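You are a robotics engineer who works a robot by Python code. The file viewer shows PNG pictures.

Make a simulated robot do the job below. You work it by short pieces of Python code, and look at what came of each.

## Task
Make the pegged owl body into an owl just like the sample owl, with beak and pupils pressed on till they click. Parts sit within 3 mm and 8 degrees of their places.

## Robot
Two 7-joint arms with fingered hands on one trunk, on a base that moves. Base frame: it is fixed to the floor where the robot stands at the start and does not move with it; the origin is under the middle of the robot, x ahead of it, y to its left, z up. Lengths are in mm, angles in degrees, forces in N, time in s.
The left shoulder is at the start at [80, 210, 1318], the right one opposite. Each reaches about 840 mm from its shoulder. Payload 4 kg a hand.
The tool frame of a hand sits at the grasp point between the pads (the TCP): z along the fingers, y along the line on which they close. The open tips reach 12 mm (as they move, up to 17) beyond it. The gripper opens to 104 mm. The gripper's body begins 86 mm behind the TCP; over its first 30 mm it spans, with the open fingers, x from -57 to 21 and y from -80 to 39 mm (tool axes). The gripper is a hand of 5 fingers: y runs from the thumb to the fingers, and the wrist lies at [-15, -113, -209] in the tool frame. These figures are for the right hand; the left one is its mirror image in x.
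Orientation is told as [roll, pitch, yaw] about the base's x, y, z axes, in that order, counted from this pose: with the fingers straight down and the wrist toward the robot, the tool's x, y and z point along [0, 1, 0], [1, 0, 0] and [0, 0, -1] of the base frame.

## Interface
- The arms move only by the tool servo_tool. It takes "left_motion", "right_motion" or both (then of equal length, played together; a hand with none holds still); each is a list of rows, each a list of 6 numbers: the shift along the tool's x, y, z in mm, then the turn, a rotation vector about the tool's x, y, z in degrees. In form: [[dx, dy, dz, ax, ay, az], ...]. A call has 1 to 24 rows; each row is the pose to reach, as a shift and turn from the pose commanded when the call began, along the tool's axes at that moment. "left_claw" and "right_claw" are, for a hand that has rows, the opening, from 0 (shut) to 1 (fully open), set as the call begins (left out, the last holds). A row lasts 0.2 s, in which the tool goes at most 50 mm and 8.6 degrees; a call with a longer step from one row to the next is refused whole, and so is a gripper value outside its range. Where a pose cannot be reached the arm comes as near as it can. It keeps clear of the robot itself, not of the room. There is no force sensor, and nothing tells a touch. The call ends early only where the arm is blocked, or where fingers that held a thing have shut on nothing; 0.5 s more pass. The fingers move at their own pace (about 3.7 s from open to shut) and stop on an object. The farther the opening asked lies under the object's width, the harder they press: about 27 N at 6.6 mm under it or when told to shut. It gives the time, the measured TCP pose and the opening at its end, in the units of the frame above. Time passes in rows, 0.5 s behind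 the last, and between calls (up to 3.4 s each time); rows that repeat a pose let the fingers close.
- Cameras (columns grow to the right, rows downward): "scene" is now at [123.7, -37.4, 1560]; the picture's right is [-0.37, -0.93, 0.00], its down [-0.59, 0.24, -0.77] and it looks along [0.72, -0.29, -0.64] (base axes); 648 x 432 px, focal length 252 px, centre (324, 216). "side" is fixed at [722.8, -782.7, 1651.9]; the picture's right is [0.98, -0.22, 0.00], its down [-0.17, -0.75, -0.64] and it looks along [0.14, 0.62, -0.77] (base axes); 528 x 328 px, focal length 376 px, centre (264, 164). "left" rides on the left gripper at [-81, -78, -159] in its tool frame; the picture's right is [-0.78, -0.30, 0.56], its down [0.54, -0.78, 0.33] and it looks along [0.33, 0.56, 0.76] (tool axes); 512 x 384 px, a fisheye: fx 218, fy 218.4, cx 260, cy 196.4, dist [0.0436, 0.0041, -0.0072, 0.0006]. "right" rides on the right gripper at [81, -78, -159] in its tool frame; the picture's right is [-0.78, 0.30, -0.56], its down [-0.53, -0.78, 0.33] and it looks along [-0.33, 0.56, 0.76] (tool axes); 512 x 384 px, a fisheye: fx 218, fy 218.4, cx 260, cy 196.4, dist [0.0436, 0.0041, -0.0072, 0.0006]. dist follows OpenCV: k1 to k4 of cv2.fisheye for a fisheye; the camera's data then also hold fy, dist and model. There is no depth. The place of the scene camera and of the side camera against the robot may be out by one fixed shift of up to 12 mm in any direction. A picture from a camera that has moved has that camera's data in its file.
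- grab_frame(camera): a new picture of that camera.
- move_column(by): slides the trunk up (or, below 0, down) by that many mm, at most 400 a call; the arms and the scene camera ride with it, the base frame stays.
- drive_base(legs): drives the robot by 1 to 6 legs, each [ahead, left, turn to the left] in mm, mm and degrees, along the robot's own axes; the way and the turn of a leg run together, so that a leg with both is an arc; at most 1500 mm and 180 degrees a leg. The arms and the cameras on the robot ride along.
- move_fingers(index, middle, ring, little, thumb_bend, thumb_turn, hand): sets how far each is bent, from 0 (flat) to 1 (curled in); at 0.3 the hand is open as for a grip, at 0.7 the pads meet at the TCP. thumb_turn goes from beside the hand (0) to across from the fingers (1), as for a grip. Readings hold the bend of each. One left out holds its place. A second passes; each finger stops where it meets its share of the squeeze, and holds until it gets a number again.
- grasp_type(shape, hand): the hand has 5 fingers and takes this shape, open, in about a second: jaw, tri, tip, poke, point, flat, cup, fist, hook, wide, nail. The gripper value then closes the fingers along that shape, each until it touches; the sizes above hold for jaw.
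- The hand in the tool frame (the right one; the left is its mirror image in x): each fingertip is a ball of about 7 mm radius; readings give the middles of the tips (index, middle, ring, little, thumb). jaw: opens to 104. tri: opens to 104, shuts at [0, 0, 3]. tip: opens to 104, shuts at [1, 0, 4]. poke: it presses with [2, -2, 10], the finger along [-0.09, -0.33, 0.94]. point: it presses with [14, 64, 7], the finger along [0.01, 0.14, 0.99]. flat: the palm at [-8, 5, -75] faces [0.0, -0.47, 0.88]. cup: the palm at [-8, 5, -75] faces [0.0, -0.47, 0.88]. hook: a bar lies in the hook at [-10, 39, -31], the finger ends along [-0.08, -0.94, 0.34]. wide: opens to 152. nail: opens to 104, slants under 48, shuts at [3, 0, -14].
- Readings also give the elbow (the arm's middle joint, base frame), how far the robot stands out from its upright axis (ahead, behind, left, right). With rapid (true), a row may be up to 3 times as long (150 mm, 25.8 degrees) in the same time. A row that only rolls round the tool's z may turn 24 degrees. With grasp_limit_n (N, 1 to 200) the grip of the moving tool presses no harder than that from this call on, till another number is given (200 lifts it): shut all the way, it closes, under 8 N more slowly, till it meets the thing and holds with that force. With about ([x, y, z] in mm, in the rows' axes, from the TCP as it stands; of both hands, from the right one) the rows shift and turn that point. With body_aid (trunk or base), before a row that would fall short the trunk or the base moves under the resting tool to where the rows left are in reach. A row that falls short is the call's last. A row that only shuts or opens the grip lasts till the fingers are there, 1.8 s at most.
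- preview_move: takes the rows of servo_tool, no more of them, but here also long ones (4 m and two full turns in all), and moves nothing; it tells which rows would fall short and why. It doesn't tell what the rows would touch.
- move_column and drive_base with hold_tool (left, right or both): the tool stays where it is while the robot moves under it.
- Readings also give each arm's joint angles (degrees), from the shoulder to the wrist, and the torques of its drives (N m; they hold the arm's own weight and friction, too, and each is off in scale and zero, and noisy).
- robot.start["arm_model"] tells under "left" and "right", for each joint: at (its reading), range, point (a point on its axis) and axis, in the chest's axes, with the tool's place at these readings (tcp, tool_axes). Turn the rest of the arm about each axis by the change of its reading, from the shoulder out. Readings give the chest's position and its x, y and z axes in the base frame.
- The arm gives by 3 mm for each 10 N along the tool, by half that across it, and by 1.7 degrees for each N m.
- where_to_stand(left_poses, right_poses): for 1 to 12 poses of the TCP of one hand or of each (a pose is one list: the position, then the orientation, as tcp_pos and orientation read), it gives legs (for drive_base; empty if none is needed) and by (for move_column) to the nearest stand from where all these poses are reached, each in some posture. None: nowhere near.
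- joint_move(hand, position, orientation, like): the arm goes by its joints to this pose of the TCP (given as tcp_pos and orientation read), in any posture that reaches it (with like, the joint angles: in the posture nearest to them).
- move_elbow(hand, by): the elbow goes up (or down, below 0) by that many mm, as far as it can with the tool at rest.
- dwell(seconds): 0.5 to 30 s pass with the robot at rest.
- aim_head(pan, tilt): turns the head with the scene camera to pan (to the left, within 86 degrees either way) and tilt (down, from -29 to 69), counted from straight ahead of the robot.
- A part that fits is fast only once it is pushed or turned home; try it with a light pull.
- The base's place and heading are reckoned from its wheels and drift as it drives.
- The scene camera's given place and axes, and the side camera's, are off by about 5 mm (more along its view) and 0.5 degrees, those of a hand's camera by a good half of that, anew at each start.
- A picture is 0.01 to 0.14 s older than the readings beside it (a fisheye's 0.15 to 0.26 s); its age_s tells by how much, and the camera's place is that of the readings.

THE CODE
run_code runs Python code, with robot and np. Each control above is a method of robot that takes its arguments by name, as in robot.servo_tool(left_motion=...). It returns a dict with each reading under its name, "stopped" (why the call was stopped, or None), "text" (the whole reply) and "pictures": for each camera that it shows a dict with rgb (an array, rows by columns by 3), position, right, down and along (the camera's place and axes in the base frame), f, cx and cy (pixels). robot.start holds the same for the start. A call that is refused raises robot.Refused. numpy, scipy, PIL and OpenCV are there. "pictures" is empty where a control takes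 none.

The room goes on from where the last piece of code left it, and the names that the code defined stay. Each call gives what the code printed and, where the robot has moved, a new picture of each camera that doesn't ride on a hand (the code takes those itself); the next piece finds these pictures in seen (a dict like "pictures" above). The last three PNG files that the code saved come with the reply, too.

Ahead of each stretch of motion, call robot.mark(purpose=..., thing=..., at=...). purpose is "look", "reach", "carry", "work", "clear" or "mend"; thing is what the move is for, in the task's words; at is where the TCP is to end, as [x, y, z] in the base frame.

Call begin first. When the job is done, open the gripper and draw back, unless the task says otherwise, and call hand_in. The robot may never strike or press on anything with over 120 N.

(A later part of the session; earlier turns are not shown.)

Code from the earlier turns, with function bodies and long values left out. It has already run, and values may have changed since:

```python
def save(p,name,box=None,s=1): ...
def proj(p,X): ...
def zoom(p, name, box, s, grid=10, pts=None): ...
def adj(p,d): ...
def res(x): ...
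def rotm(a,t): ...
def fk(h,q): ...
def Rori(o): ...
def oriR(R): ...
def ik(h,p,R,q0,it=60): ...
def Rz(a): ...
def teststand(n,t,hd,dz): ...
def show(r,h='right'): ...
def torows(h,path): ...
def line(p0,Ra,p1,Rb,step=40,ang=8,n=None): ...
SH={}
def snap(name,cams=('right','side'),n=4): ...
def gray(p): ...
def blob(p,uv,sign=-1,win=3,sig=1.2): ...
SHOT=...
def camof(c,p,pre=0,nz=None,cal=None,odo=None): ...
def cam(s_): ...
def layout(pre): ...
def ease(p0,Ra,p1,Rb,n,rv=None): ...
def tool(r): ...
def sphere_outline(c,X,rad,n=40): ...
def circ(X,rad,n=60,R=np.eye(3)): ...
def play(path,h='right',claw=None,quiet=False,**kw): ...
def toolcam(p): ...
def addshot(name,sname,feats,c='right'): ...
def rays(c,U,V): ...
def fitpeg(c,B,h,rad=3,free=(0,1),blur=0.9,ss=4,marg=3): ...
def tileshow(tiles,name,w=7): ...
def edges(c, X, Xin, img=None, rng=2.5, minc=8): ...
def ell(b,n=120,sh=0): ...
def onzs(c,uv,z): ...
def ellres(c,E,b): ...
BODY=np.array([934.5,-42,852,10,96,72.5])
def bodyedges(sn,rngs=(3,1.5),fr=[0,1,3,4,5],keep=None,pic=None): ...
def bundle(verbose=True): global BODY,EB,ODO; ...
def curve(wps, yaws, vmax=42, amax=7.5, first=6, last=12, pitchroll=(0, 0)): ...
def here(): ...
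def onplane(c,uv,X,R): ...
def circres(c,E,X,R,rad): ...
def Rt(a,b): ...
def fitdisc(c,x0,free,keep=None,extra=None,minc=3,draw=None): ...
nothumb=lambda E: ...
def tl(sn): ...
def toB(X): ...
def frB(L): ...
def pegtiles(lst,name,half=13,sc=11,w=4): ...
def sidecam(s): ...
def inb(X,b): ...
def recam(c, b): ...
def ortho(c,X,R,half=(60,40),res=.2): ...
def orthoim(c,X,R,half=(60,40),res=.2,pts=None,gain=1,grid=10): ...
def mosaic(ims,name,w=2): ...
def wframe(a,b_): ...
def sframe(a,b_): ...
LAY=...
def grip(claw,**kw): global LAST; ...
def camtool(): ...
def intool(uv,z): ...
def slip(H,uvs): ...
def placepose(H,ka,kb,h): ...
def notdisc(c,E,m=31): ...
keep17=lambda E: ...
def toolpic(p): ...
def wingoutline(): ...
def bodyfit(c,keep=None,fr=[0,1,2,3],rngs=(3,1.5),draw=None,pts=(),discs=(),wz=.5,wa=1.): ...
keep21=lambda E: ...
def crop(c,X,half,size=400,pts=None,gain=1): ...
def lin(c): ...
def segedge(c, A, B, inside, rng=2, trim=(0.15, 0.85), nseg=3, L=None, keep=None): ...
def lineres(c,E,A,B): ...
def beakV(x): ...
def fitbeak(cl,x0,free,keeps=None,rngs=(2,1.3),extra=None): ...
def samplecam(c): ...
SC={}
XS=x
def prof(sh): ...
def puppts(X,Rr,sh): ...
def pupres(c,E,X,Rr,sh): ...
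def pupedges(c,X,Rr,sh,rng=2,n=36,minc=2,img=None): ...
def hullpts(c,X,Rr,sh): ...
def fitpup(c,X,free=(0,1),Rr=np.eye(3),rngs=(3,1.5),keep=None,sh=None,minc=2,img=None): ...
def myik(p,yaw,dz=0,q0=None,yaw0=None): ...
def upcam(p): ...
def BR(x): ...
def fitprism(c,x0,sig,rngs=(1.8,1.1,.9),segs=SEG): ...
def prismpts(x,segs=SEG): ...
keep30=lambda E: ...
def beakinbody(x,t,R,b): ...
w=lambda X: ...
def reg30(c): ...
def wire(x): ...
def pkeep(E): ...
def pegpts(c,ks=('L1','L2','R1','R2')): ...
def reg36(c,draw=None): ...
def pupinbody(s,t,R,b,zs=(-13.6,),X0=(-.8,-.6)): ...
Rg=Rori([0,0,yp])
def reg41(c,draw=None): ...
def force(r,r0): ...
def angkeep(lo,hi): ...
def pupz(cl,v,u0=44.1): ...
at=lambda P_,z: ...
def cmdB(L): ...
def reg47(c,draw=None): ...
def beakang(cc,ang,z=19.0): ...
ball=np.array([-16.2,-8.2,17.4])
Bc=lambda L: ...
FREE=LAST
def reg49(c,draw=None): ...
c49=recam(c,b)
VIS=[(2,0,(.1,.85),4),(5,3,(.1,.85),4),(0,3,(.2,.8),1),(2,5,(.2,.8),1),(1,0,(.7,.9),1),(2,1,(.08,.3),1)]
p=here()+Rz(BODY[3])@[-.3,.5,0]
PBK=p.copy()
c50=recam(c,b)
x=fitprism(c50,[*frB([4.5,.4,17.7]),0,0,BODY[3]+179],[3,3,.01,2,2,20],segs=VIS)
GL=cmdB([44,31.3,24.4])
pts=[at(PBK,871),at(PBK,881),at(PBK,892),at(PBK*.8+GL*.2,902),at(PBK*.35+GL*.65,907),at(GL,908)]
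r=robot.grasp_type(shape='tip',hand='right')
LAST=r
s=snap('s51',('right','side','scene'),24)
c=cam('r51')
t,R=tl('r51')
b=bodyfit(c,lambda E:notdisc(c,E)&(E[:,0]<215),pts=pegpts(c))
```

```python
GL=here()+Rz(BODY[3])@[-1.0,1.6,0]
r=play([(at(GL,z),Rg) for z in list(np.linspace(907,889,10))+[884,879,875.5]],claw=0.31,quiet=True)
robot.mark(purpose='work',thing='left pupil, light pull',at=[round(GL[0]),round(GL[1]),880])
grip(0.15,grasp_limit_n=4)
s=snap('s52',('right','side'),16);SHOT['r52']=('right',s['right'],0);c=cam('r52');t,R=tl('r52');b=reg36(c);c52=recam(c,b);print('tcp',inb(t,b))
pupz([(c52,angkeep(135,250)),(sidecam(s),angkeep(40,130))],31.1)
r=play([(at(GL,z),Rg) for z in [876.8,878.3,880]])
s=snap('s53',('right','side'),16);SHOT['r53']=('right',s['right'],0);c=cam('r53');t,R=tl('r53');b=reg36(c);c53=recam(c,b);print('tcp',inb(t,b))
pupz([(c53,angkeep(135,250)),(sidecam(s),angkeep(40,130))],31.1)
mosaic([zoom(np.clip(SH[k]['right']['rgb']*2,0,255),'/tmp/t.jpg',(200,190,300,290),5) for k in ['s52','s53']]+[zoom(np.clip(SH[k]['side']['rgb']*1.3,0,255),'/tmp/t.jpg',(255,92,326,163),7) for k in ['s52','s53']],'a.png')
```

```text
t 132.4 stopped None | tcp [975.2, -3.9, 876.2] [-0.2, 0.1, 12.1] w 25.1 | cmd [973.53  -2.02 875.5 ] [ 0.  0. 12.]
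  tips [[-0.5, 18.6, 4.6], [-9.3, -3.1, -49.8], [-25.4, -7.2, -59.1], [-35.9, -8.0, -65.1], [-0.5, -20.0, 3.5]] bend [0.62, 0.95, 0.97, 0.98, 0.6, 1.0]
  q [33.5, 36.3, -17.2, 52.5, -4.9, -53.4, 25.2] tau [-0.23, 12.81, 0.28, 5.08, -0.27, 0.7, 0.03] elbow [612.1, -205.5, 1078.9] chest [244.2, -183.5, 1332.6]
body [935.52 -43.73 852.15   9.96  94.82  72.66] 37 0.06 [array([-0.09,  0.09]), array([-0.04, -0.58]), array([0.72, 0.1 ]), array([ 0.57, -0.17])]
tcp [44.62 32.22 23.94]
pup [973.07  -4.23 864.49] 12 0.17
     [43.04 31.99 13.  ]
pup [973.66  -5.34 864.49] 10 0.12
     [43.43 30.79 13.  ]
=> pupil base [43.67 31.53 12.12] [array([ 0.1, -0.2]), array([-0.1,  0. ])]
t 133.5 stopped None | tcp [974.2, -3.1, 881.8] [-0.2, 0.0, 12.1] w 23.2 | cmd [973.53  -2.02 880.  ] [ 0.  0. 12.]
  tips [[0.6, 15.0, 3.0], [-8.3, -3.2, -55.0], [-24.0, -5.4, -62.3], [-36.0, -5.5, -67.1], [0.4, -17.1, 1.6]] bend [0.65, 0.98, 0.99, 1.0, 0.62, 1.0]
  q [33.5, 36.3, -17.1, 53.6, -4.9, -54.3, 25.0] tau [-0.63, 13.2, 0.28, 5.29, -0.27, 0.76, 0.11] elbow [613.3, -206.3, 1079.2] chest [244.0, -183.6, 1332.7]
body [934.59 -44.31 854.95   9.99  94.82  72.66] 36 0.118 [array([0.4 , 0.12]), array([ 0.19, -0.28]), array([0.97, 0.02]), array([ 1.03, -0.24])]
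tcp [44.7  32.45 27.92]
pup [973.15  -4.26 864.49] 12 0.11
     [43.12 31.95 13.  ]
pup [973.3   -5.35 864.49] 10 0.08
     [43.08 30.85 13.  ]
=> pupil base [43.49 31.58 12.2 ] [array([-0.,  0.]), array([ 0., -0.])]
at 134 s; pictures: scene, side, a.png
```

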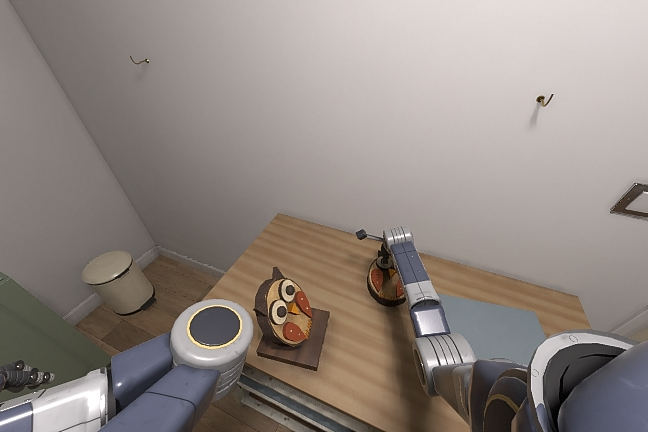

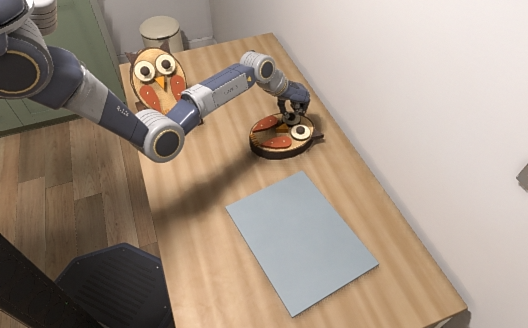

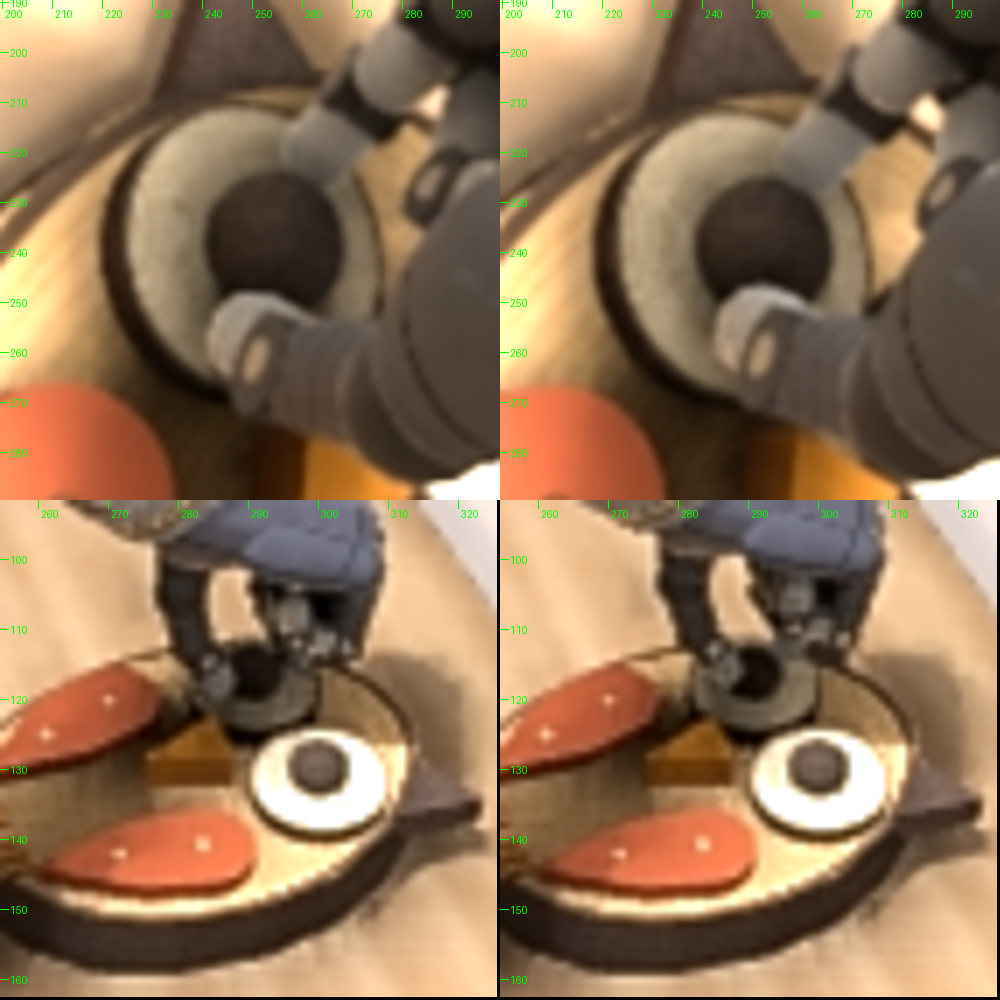

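```python
GR=at(GL,875.5)+Rz(BODY[3])@[-.6,-63.0,0]
path=curve([here(),at(GL,893),at(GL*.5+GR*.5,899),at(GR,892),GR],[12,14,30,44,45],first=6,last=5,vmax=30,amax=7)
pv=robot.preview_move(right_motion=torows('right',path))['text'];print(len(path),pv)
if 'every row' in pv:
    robot.mark(purpose='reach',thing='right pupil, to try it with a light pull',at=[round(v) for v in GR])
    r=play(path,claw=0.33);Rg=Rori([0,0,45])
    s=snap('s54',('right','side'),16);SHOT['r54']=('right',s['right'],0);c=cam('r54');t,R=tl('r54')
    X=fitpup(upcam(s['right']),[0,0,-12],keep=pkeep)
    zoom(s['right'],'a.png',(100,110,320,340),4)
```

```text
9 every row is in reach
right fingertips at the last pose, as now bent (base frame): [[994.0, -54.0, 873.0], [988.0, -73.0, 931.0], [998.0, -87.0, 938.0], [1005.0, -95.0, 944.0], [972.0, -77.0, 874.0]]
t 135.8 stopped None | tcp [985.8, -65.9, 876.1] [0.0, -0.1, 44.8] w 35.9 | cmd [983.92 -64.16 875.5 ] [ 0.  0. 45.]
  tips [[0.3, 24.1, 4.5], [-7.7, -2.2, -47.1], [-24.7, -6.8, -54.8], [-36.6, -8.1, -61.6], [0.4, -24.9, 3.5]] bend [0.57, 0.93, 0.95, 0.96, 0.56, 1.0]
  q [48.3, 37.8, -16.8, 50.1, 30.8, -54.7, -35.4] tau [-0.32, 12.05, 0.5, 5.45, 0.19, 0.58, 0.07] elbow [625.1, -245.9, 1084.6] chest [244.4, -183.9, 1332.7]
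pup [  0.47  -0.58 -12.  ] 16 0.12
at 136 s; pictures: scene, side, a.png
```

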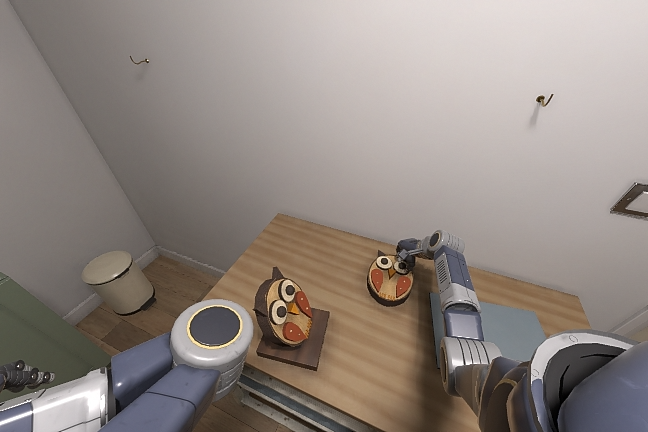

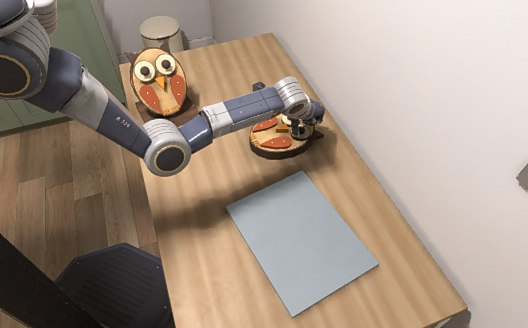

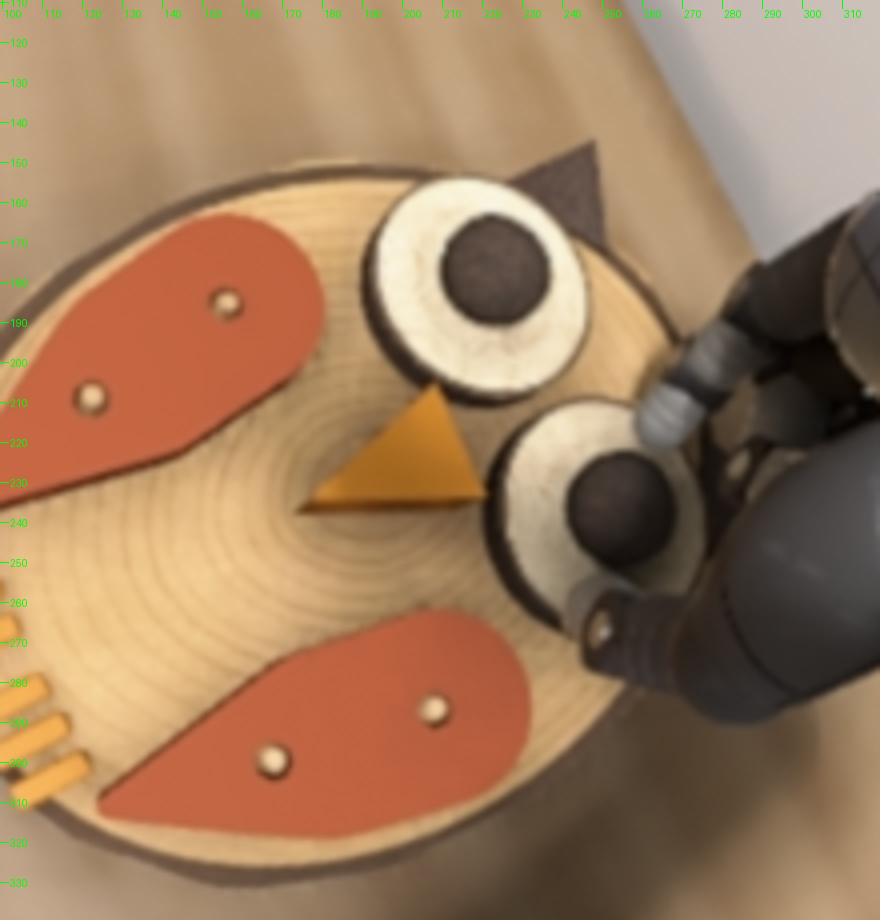

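```python
def reg54(c,draw=None): return bodyfit(c,lambda E:notdisc(c,E)&((E[:,0]<245)|(E[:,1]<190)),pts=pegpts(c),draw=draw)
def regside(s):
    cc=sidecam(s);ks=[k for k in ['L1','L2','R1','R2']]
    bb=bodyfit(cc,fr=[0,1,3],rngs=(1.5,1),keep=lambda E:notdisc(cc,E)&(E[:,1]>138),pts=[([*LAY[k][:2],11],blob(cc,proj(cc,frB([*LAY[k][:2],11])),1,1,1.)) for k in ks]);return recam(cc,bb)
b=reg54(c);c54=recam(c,b);print('tcp',inb(t,b))
robot.mark(purpose='work',thing='right pupil, light pull',at=[round(GR[0]),round(GR[1]),880])
grip(0.13,grasp_limit_n=4)
s=snap('s55',('right','side'),16)
r=play([(at(GR,z),Rg) for z in [876.3,877.5,878.8,880]])
s=snap('s56',('right','side'),16);SHOT['r56']=('right',s['right'],0);c=cam('r56');t,R=tl('r56');b=reg54(c);c56=recam(c,b);print('tcp',inb(t,b))
for cc in [c54,c56]: print(toB(fitpup(cc,frB([44,-31,12.5]),keep=angkeep(135,250))))
xb=fitbeak([c54,c56,sidecam(SH['s52']),sidecam(SH['s51'])],[*frB([15,0,18]),BODY[3]+177,35,13],[0,1,2,3,4,5],rngs=(1.5,1));print(toB(xb[:3]),toB(beakV(xb).mean(0)),xb[3]-BODY[3])
mosaic([zoom(np.clip(SH[k]['right']['rgb']*1.5,0,255),'/tmp/t.jpg',(200,190,300,290),5) for k in ['s55','s56']],'a.png')
```

```text
body [934.83 -43.21 852.07   9.99  94.82  72.66] 61 0.118 [array([0.19, 0.27]), array([ 0.29, -0.01]), array([0.39, 0.42]), array([0.44, 0.48])]
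tcp [ 43.41 -30.63  23.62]
t 137.1 stopped None | tcp [985.6, -66.3, 876.3] [0.0, -0.1, 44.7] w 24.2 | cmd [983.92 -64.16 875.5 ] [ 0.  0. 45.]
  tips [[-0.8, 19.1, 4.7], [-7.7, -3.2, -55.4], [-25.4, -6.9, -61.8], [-36.3, -7.1, -67.2], [0.1, -18.4, 3.4]] bend [0.61, 0.98, 0.99, 1.0, 0.61, 1.0]
  q [48.4, 37.7, -16.8, 50.2, 30.8, -54.8, -35.5] tau [0.12, 11.6, 0.4, 4.77, -0.07, 0.26, 0.01] elbow [625.5, -252.2, 1084.3] chest [244.5, -183.6, 1332.6]
t 138.6 stopped None | tcp [985.5, -65.4, 880.5] [0.0, 0.0, 44.8] w 21.8 | cmd [983.92 -64.16 880.  ] [ 0.  0. 45.]
  tips [[-0.3, 17.0, 4.5], [-7.7, -3.2, -55.4], [-25.2, -5.7, -62.1], [-35.8, -7.2, -68.3], [0.6, -15.9, 1.5]] bend [0.62, 0.98, 1.0, 1.0, 0.62, 1.0]
  q [48.4, 37.8, -16.8, 51.0, 30.4, -55.6, -34.9] tau [-0.29, 12.92, 0.66, 5.16, 0.22, 0.46, 0.06] elbow [625.5, -252.2, 1084.3] chest [244.6, -183.7, 1332.7]
body [934.87 -41.78 851.48  10.07  94.82  72.66] 62 0.116 [array([0.09, 0.2 ]), array([ 0.23, -0.06]), array([0.76, 0.55]), array([0.69, 0.33])]
tcp [ 43.04 -30.95  28.08]
pup [984.62 -65.98 863.99] 12 0.13
[ 43.64 -30.83  12.5 ]
pup [984.47 -66.04 863.99] 12 0.13
[ 43.48 -30.86  12.5 ]
beak [950.5  -41.04 869.56 186.02  34.98  12.72] res [-0.1  0.1 -0.1 -0.   0.   0.   0.1 -0.1 -0.   0.  -0.   0.   0.  -0.1 -0.  -0.1 -0.1  0.   0.1  0.1  0.1  0.4  0.2  0.2  0.1  0.   0.1  0.1  0.1  0.1  0.3
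  0.1  0.   0.1 -0.   0. ]
[14.4  -0.31 18.08] [ 2.77  0.51 18.08] 175.9685002590682
at 139 s; pictures: scene, side, a.png
```

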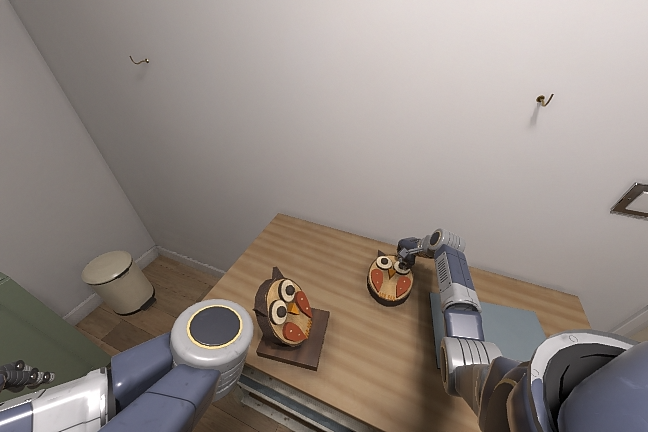

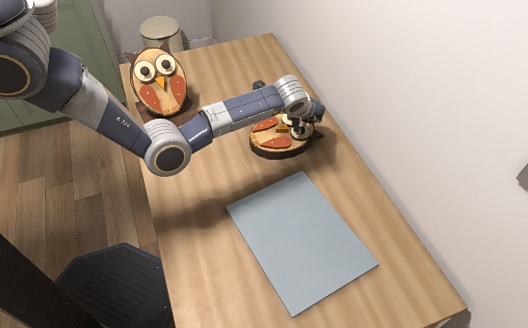

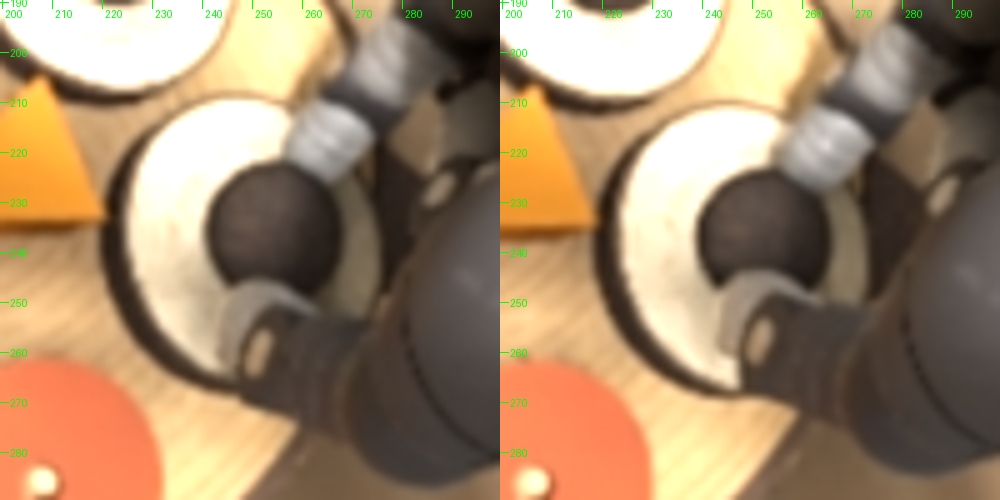

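```python
GB=at(GR,875.5)+Rz(BODY[3])@(np.array([2,.6,19.5])-[43.3,-30.8,23.7])
path=curve([here(),at(GR,893),at(GR*.5+GB*.5,897),at(GB,890),GB],[45,48,72,94,95],first=6,last=5,vmax=30,amax=8)
pv=robot.preview_move(right_motion=torows('right',path))['text'];print(len(path),pv)
if 'every row' in pv:
    robot.mark(purpose='reach',thing='beak, to try it with a light pull',at=[round(v) for v in GB])
    r=play(path,claw=0.25);Rg=Rori([0,0,95])
    s=snap('s57',('right','side'),16);SHOT['r57']=('right',s['right'],0);c=cam('r57');t,R=tl('r57')
    def reg57(c,draw=None): return bodyfit(c,lambda E:notdisc(c,E)&((E[:,0]<235)|(E[:,1]<175)),pts=pegpts(c),draw=draw)
    b=reg57(c);c57=recam(c,b);print('tcp',inb(t,b))
    zoom(s['right'],'a.png',(100,110,320,340),4)
```

```text
11 every row is in reach
right fingertips at the last pose, as now bent (base frame): [[937.0, -25.0, 867.0], [946.0, -44.0, 926.0], [963.0, -46.0, 933.0], [974.0, -46.0, 939.0], [939.0, -59.0, 869.0]]
t 141.1 stopped None | tcp [938.1, -43.4, 870.5] [-0.1, 0.2, 94.9] w 24.3 | cmd [937.78 -40.45 871.3 ] [ 0.  0. 95.]
  tips [[0.0, 20.2, 3.8], [-9.0, -3.5, -47.7], [-25.0, -6.6, -55.8], [-37.0, -8.1, -62.2], [0.3, -21.3, 2.6]] bend [0.59, 0.93, 0.95, 0.96, 0.61, 1.0]
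  q [46.2, 50.0, -18.2, 29.3, 52.0, -74.5, -89.4] tau [-0.3, 15.17, 1.13, 5.82, 0.74, 0.1, 0.1] elbow [670.8, -237.2, 1126.6] chest [245.3, -182.5, 1332.2]
body [935.65 -42.71 849.43   9.94  94.82  72.66] 39 0.095 [array([ 0.62, -0.16]), array([ 0.35, -0.06]), array([-0.06,  0.8 ]), array([-0.01,  0.65])]
tcp [ 1.37 -1.19 20.28]
at 141 s; pictures: scene, side, a.png
```

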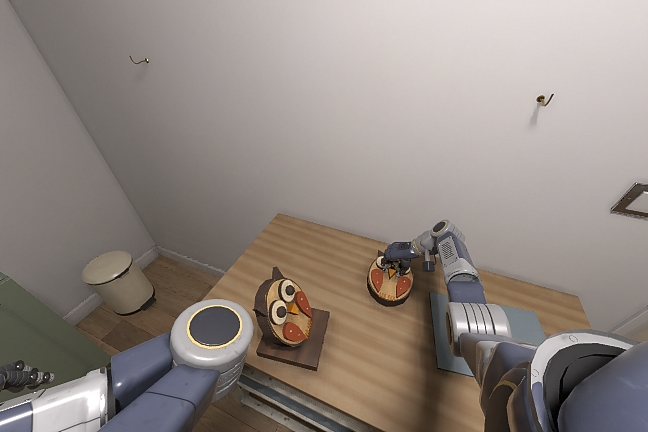

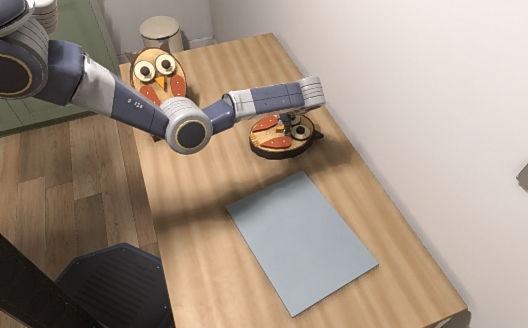

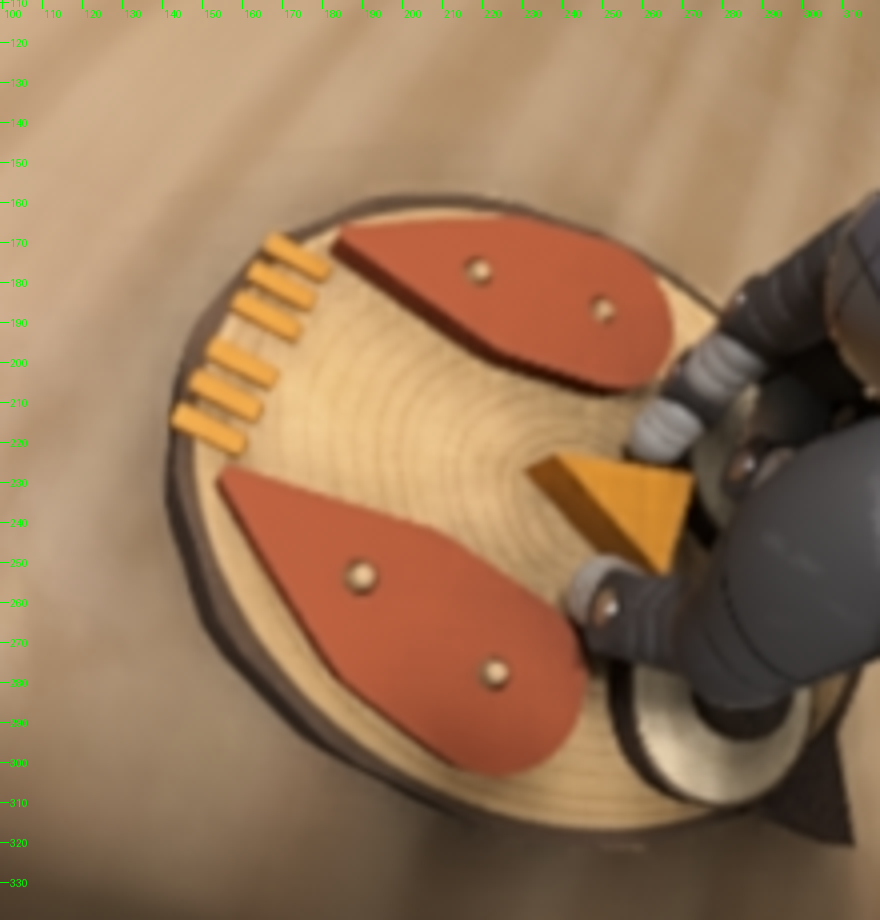

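```python
GB=here()+Rz(BODY[3])@[.3,1.9,-1]
robot.mark(purpose='work',thing='beak, light pull',at=[round(GB[0]),round(GB[1]),874])
r=play([(GB,Rg)]*5,claw=0.125,grasp_limit_n=3)
s=snap('s58',('right','side'),16);SHOT['r58']=('right',s['right'],0);c=cam('r58');t,R=tl('r58');b=reg57(c);c58=recam(c,b);print('tcp',inb(t,b))
r=play([(GB+[0,0,z],Rg) for z in [.8,1.7,2.6,3.5]])
s=snap('s59',('right','side'),16);SHOT['r59']=('right',s['right'],0);c=cam('r59');t,R=tl('r59');b=reg57(c);c59=recam(c,b);print('tcp',inb(t,b))
for cc in [c57,c58,c59]:
    x=fitbeak([cc],xb,[0,1,3],rngs=(2,1),keeps=[lambda q:q[:,1]<240]);print(toB(x[:3]),x[3]-BODY[3])
mosaic([orthoim(cc,frB([5.3,0,18]),Rz(BODY[3]),(30,30),.15,gain=1.3) for cc in [c57,c58,c59]+[sidecam(SH[k]) for k in ['s57','s58','s59']]],'a.png',3)
```

```text
t 143.3 stopped None | tcp [938.1, -39.8, 869.6] [-0.1, 0.2, 94.8] w 14.1 | cmd [937.74 -38.52 870.3 ] [ 0.  0. 95.]
  tips [[0.5, 14.3, 4.0], [-8.0, -4.0, -50.8], [-24.5, -6.6, -58.7], [-36.0, -7.2, -65.1], [-0.2, -15.8, 3.3]] bend [0.64, 0.96, 0.97, 0.98, 0.65, 1.0]
  q [45.8, 50.0, -18.2, 29.1, 51.9, -74.0, -89.3] tau [-1.03, 14.8, 0.8, 5.74, 0.95, 0.01, 0.08] elbow [677.0, -237.0, 1124.1] chest [245.4, -182.7, 1332.2]
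body [936.04 -41.36 853.15   9.92  94.82  72.66] 39 0.12 [array([ 0.92, -0.17]), array([ 0.81, -0.12]), array([-0.05,  0.4 ]), array([-0.06,  0.57])]
tcp [ 1.55  1.3  17.05]
t 144.6 stopped None | tcp [937.4, -40.4, 873.5] [-0.1, 0.2, 94.8] w 12.8 | cmd [937.74 -38.52 873.8 ] [ 0.  0. 95.]
  tips [[0.6, 12.6, 3.6], [-7.7, -3.5, -51.0], [-25.1, -6.6, -60.2], [-36.3, -6.5, -65.7], [0.5, -16.5, 3.9]] bend [0.65, 0.96, 0.98, 0.99, 0.66, 1.0]
  q [45.9, 49.8, -18.2, 29.9, 51.8, -74.5, -88.7] tau [-1.13, 17.0, 1.31, 6.13, 1.3, 0.31, 0.06] elbow [677.0, -237.0, 1124.1] chest [245.4, -182.8, 1332.2]
body [934.64 -41.21 852.46   9.91  94.82  72.66] 40 0.112 [array([ 0.19, -0.15]), array([0.49, 0.23]), array([-0.17,  0.38]), array([0.06, 0.57])]
tcp [ 1.11  1.97 19.89]
beak [949.98 -41.69 869.56 185.22  34.98  12.72] res [ 0.  0.  0. -0.  0.]
[13.77 -0.86 18.08] 175.1719761977238
beak [949.97 -41.69 869.56 185.46  34.98  12.72] res [-0.1 -0.1 -0.   0.  -0.1]
[13.76 -0.86 18.08] 175.4133183091212
beak [950.03 -41.79 869.56 184.87  34.98  12.72] res [-0.   0.1 -0.2  0.1]
[13.81 -0.98 18.08] 174.82778448145953
at 145 s; pictures: scene, side, a.png
```

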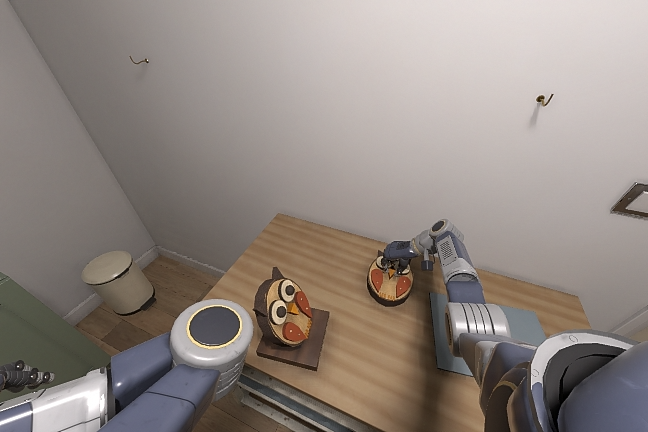

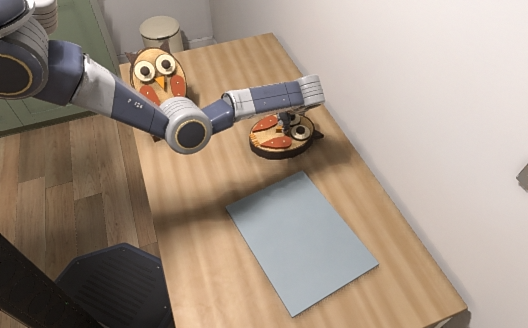

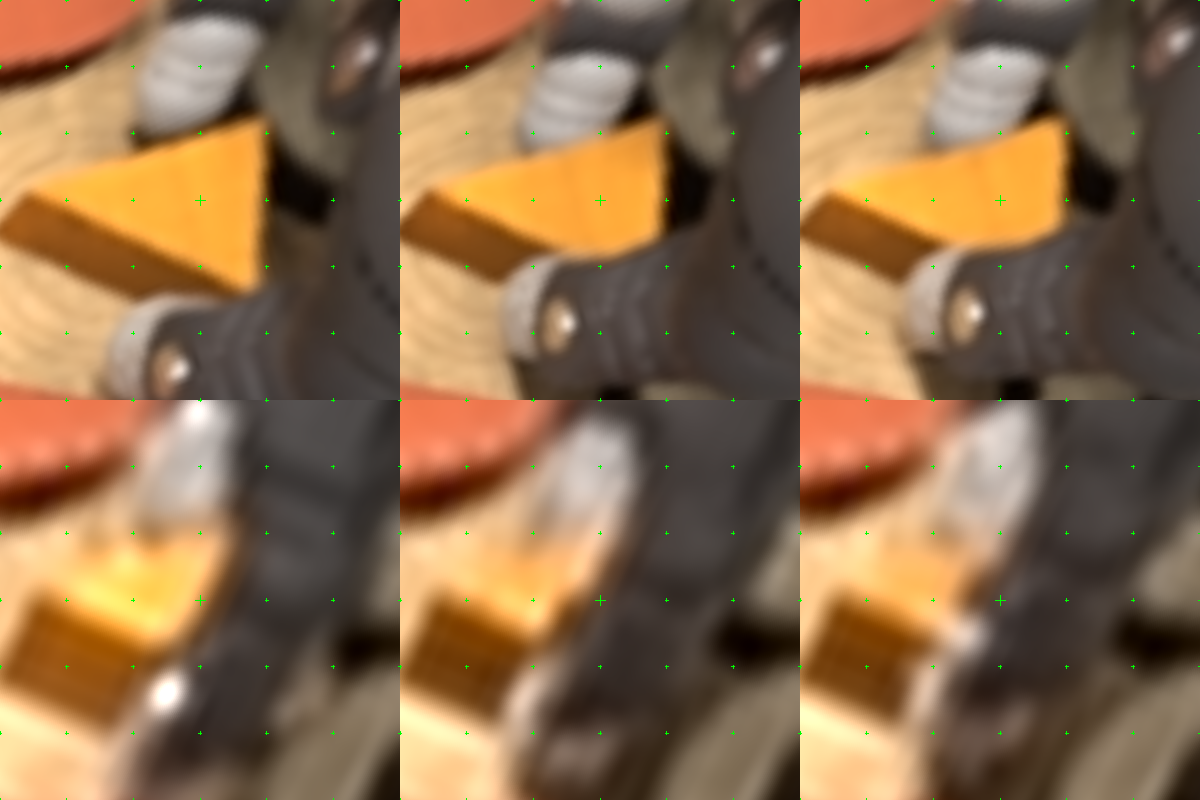

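```python
robot.mark(purpose='clear',thing='finished owl',at=[800,-200,1000])
grip(0.24,grasp_limit_n=200)
p0=here()
path=curve([p0,p0+[0,0,35],[900,-85,955],[800,-200,1000]],[95,95,80,45],first=8,last=14)
pv=robot.preview_move(right_motion=torows('right',path))['text'];print(len(path),pv,[q[0] for q in path[:5]])
if 'every row' in pv:
    k=next(i for i,q in enumerate(path) if q[0][2]>p0[2]+28)+1
    r=play(path[:k],quiet=True)
    s=snap('s60',('right','side'),16)
    r=play(path[k:],claw=1.0)
    s=snap('s61',('right','side','scene'),32)
    zoom(s['side'],'a.png',(110,30,340,175),5);save(s['right'],'b.png',None,2);zoom(s['scene'],'c.png',(235,230,435,380),6)
```

```text
t 145.9 stopped None | tcp [939.0, -39.7, 873.6] [-0.1, 0.2, 94.9] w 27.5 | cmd [937.74 -38.52 873.8 ] [ 0.  0. 95.]
  tips [[-0.4, 19.5, 3.4], [-8.8, -4.5, -48.7], [-25.2, -6.1, -57.0], [-36.4, -8.3, -63.3], [-0.5, -20.8, 3.4]] bend [0.61, 0.94, 0.96, 0.97, 0.6, 1.0]
  q [45.9, 49.9, -18.2, 29.9, 51.8, -74.5, -88.7] tau [-0.33, 14.91, 0.89, 5.5, 0.71, 0.04, 0.07] elbow [677.0, -237.0, 1124.1] chest [245.4, -182.4, 1332.2]
11 every row is in reach
right fingertips at the last pose, as now bent (base frame): [[813.0, -188.0, 996.0], [803.0, -210.0, 1049.0], [813.0, -224.0, 1057.0], [820.0, -233.0, 1063.0], [785.0, -216.0, 997.0]] [array([937.74, -38.52, 881.28]), array([937.74, -38.52, 895.67]), array([934.42, -42.67, 922.05]), array([917.12, -64.12, 942.18]), array([899.11, -86.06, 955.64])]
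t 149.1 stopped None | tcp [799.0, -201.7, 1000.0] [0.1, 0.1, 44.7] w 92.6 | cmd [ 800. -200. 1000.] [ 0.  0. 45.]
  tips [[1.4, 57.1, 1.5], [-9.2, -4.4, -46.9], [-24.5, -6.2, -56.1], [-37.1, -8.2, -62.1], [1.0, -60.0, 0.8]] bend [0.3, 0.93, 0.95, 0.96, 0.34, 0.97]
  q [71.1, 9.8, -11.3, 112.4, 30.6, -96.1, -41.8] tau [-0.39, 6.59, -0.17, 4.96, 0.46, 0.56, 0.1] elbow [485.6, -267.2, 1033.9] chest [243.2, -184.3, 1333.6]
at 156 s; pictures: scene, side, a.png, b.png, c.png
```

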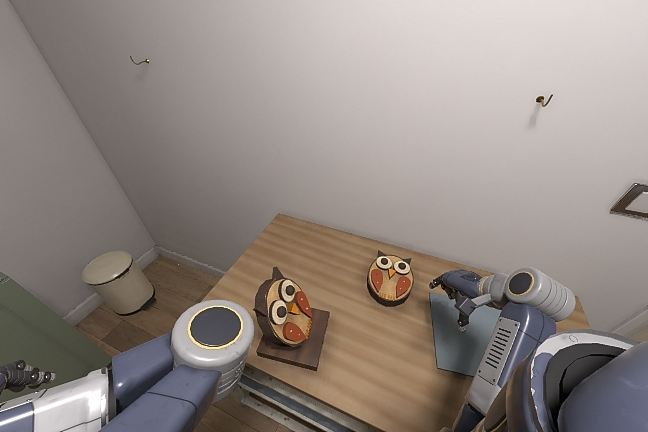

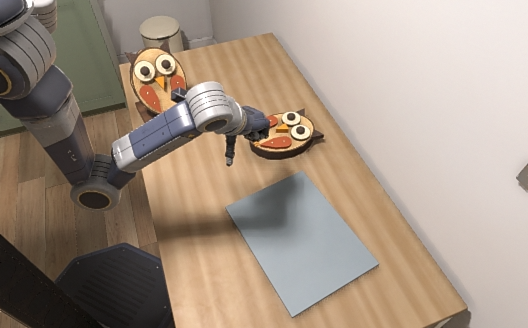

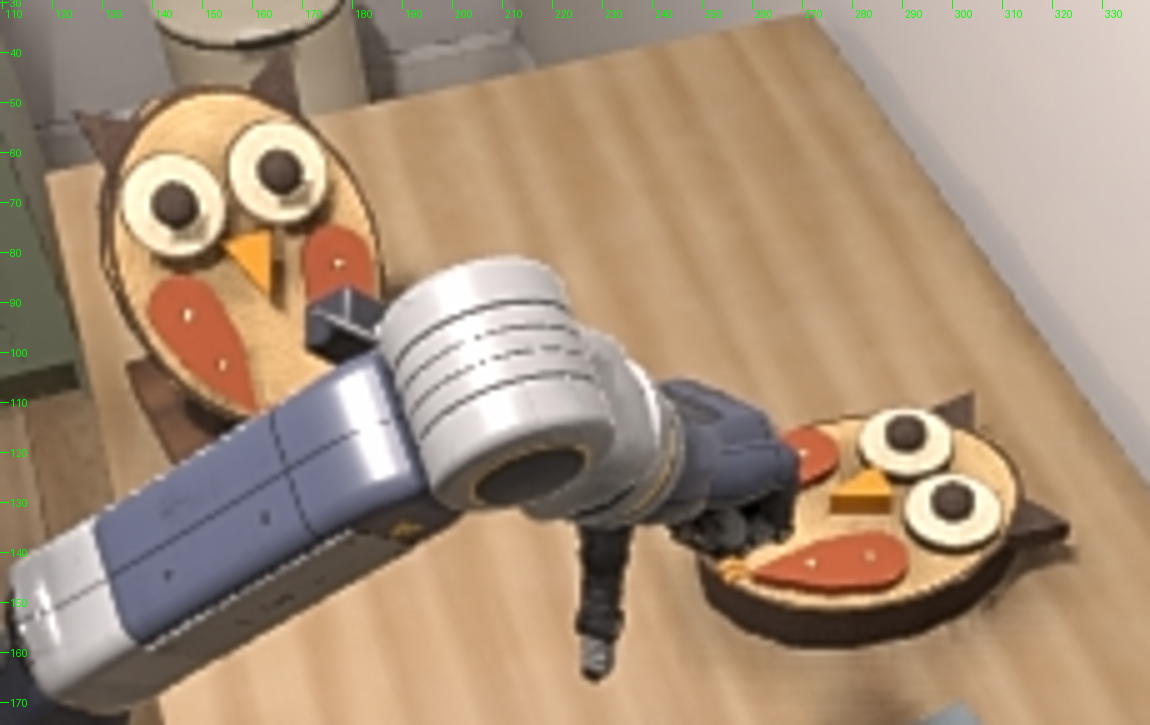

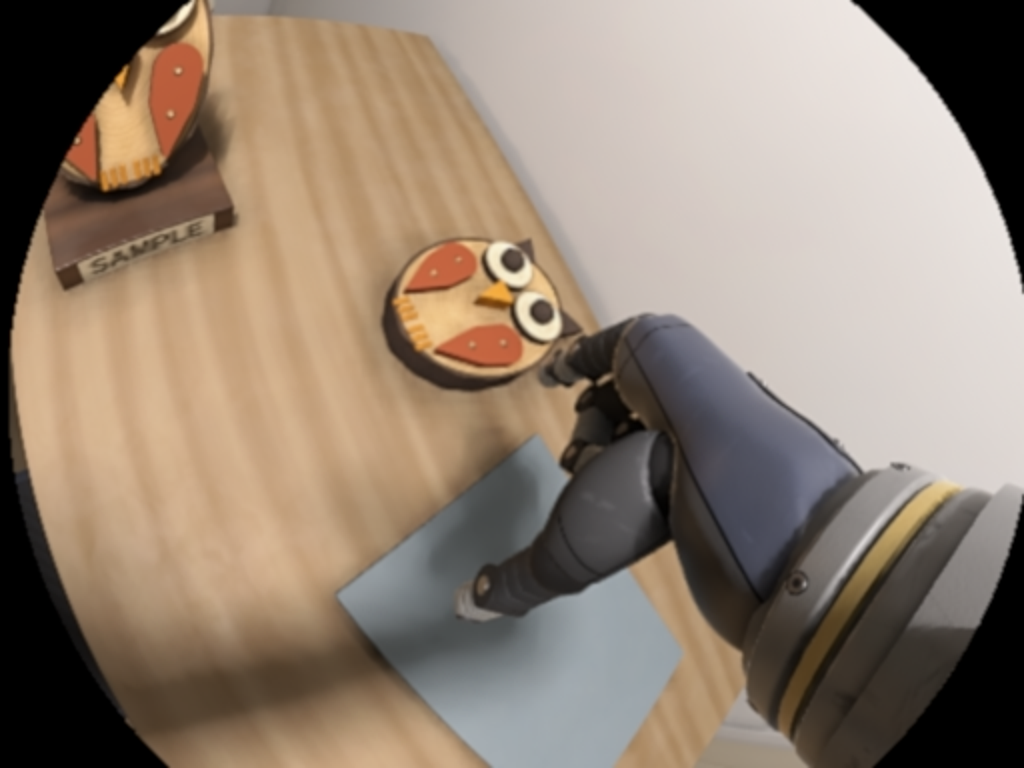

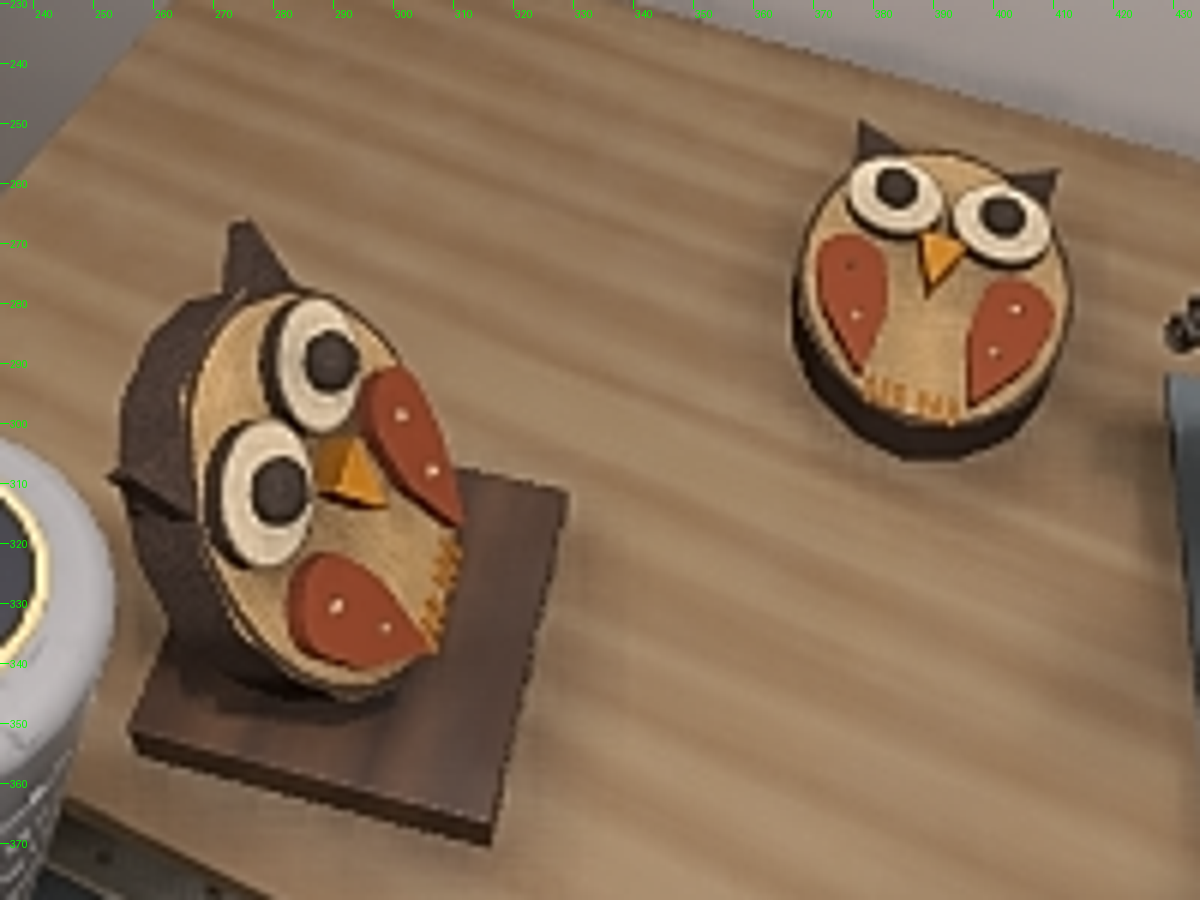

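```python
SHOT['r60']=('right',SH['s60']['right'],0);SHOT['r61']=('right',SH['s61']['right'],0)
c=cam('r60');c60=recam(c,bodyfit(c,lambda E:notdisc(c,E)&(E[:,0]<235),pts=pegpts(c)))
c=cam('r61');c61=recam(c,bodyfit(c,lambda E:notdisc(c,E),pts=[([*LAY[k][:2],11],blob(c,proj(c,frB([*LAY[k][:2],11])),1,2,1.2)) for k in ['L1','L2','R1','R2']]))
cs=sidecam(SH['s61'])
x=fitbeak([c60,c61,cs],xb,[0,1,2,3,4,5],rngs=(1.5,1));print('beak',toB(x[:3]),toB(beakV(x).mean(0)),x[3]-BODY[3])
pupz([(c61,None),(cs,None)],31.1);pupz([(c61,None),(cs,None)],-31.1)
# sample registered by its own outline, the same way as the built owl
SE={}
for sn in ['r1','r2','side','sc2']:
    q=SC[sn];SE[sn]=recam(q,bodyfit(q,lambda E:notdisc(q,E),rngs=(2,1.2),wz=.1))
y=fitbeak([SE['r1'],SE['r2'],SE['side']],[*XS[:2],BODY[2]+18,*XS[3:]],[0,1,3,4,5]);print('sample beak',toB(y[:3]),toB(beakV(y).mean(0)),y[3]-BODY[3])
Ru=Rz(BODY[3]-90)
mosaic([orthoim(cc,frB([0,0,10.5]),Ru,(80,110),.27) for cc in [SE['r1'],c61]],'a.png')
mosaic([orthoim(cc,frB([0,0,10.5]),Ru,(80,110),.27) for cc in [SE['r2'],c60]],'b.png')
```

```text
body [934.76 -42.03 852.56   9.9   94.82  72.66] 44 0.084 [array([-0.05,  0.12]), array([ 0.05, -0.12]), array([0.  , 0.95]), array([-0.  ,  0.97])]
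body [937.35 -43.85 849.97   9.78  94.82  72.66] 77 0.101 [array([-0.1 ,  0.36]), array([0.27, 0.05]), array([0.41, 0.71]), array([0.11, 0.61])]
beak [949.9  -41.33 870.09 186.51  34.12  13.12] res [ 0.   0.1  0.1 -0.3 -0.  -0.1 -0.  -0.  -0.3 -0.2 -0.1  0.3  0.2 -0.3  0.   0.2  0.4  0.1  0.   0.   0.4  0.3  0.   0.  -0.  -0.1]
beak [13.75 -0.5  18.6 ] [ 2.4   0.21 18.6 ] 176.4644688870701
pup [972.81  -4.51 864.49] 36 0.22
     [42.74 31.76 13.  ]
pup [973.89  -5.69 864.49] 36 0.21
     [43.6  30.41 13.  ]
=> pupil base [44.85 32.64 10.83] [array([-0. ,  0.1]), array([ 0. , -0.1])]
pup [984.29 -65.51 864.49] 36 0.17
     [ 43.4 -30.3  13. ]
pup [984.41 -65.95 864.49] 36 0.15
     [ 43.44 -30.76  13.  ]
=> pupil base [ 43.77 -30.25  12.54] [array([-0.,  0.]), array([ 0., -0.])]
body [936.12 -44.34 849.39   9.8   94.82  72.66] 87 0.062 []
body [937.19 -42.72 853.05   9.81  94.82  72.66] 56 0.066 []
body [936.83 -43.17 852.43  10.02  94.82  72.66] 91 0.083 []
body [936.71 -42.92 852.61  10.    94.82  72.66] 82 0.107 []
beak [951.3  -39.74 869.49 190.64  34.66  13.06] res [-0.  -0.1  0.   0.1  0.1  0.1 -0.2 -0.1 -0.1 -0.1 -0.  -0.  -0.1 -0.3 -0.3  0.2  0.3  0.4  0.2  0.3  0.2  0.2  0.5  0.4 -0.2 -0.2 -0.3]
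sample beak [15.41  0.82 18.  ] [ 3.86  0.7  18.  ] 180.59570010147974
at 156 s; pictures: a.png, b.png
```

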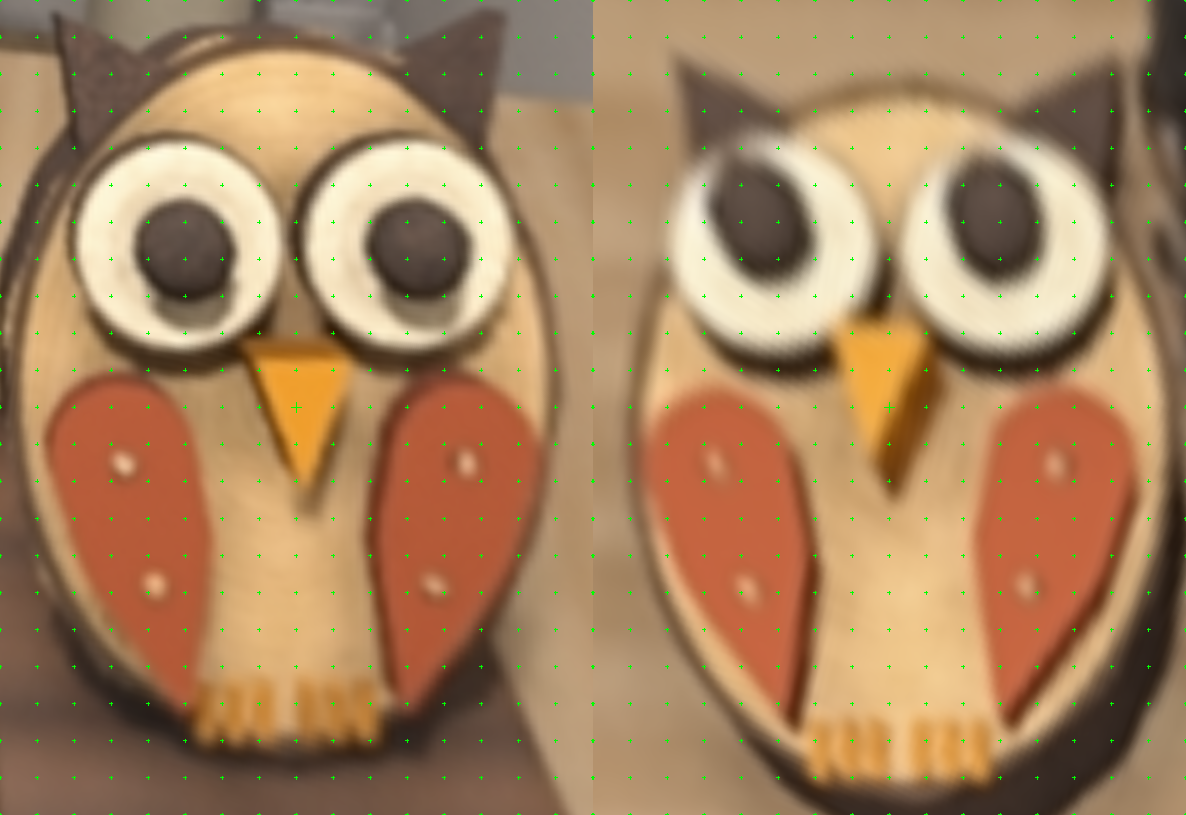

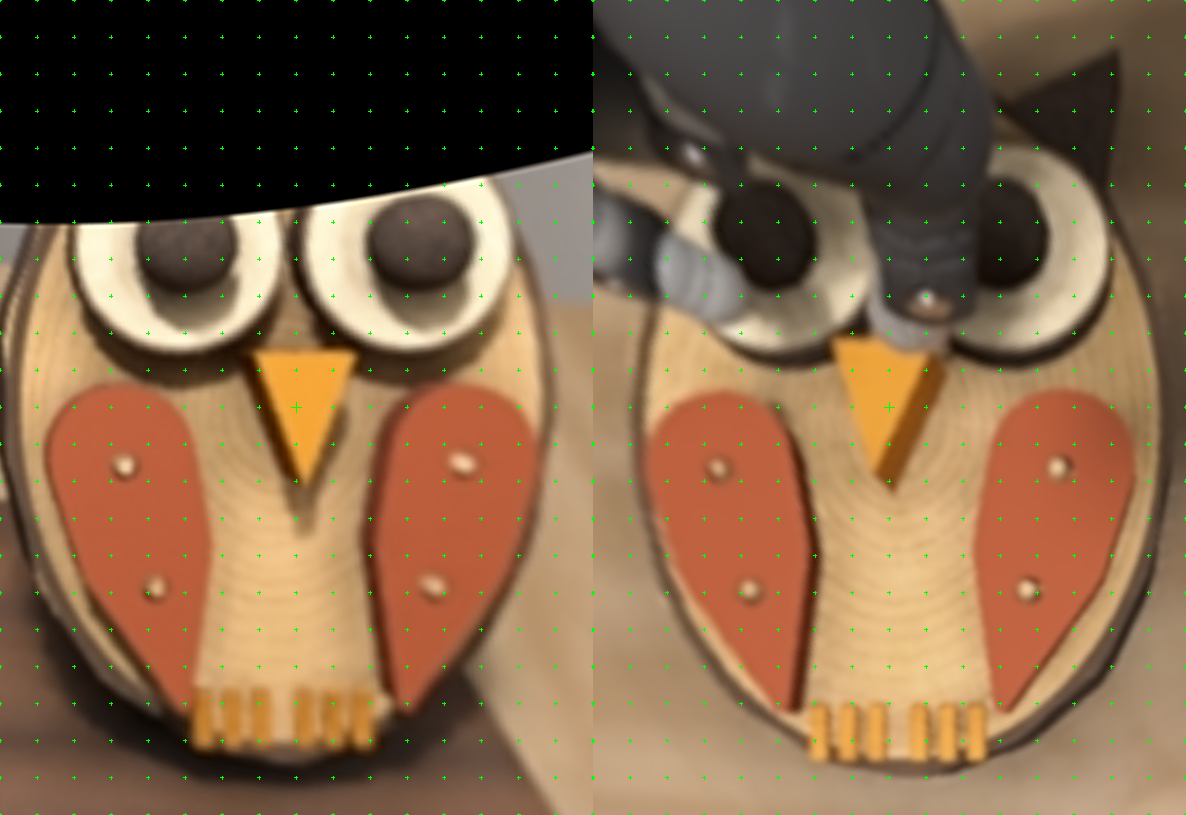

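Request:
hand_in()

```text
Handed in.
```

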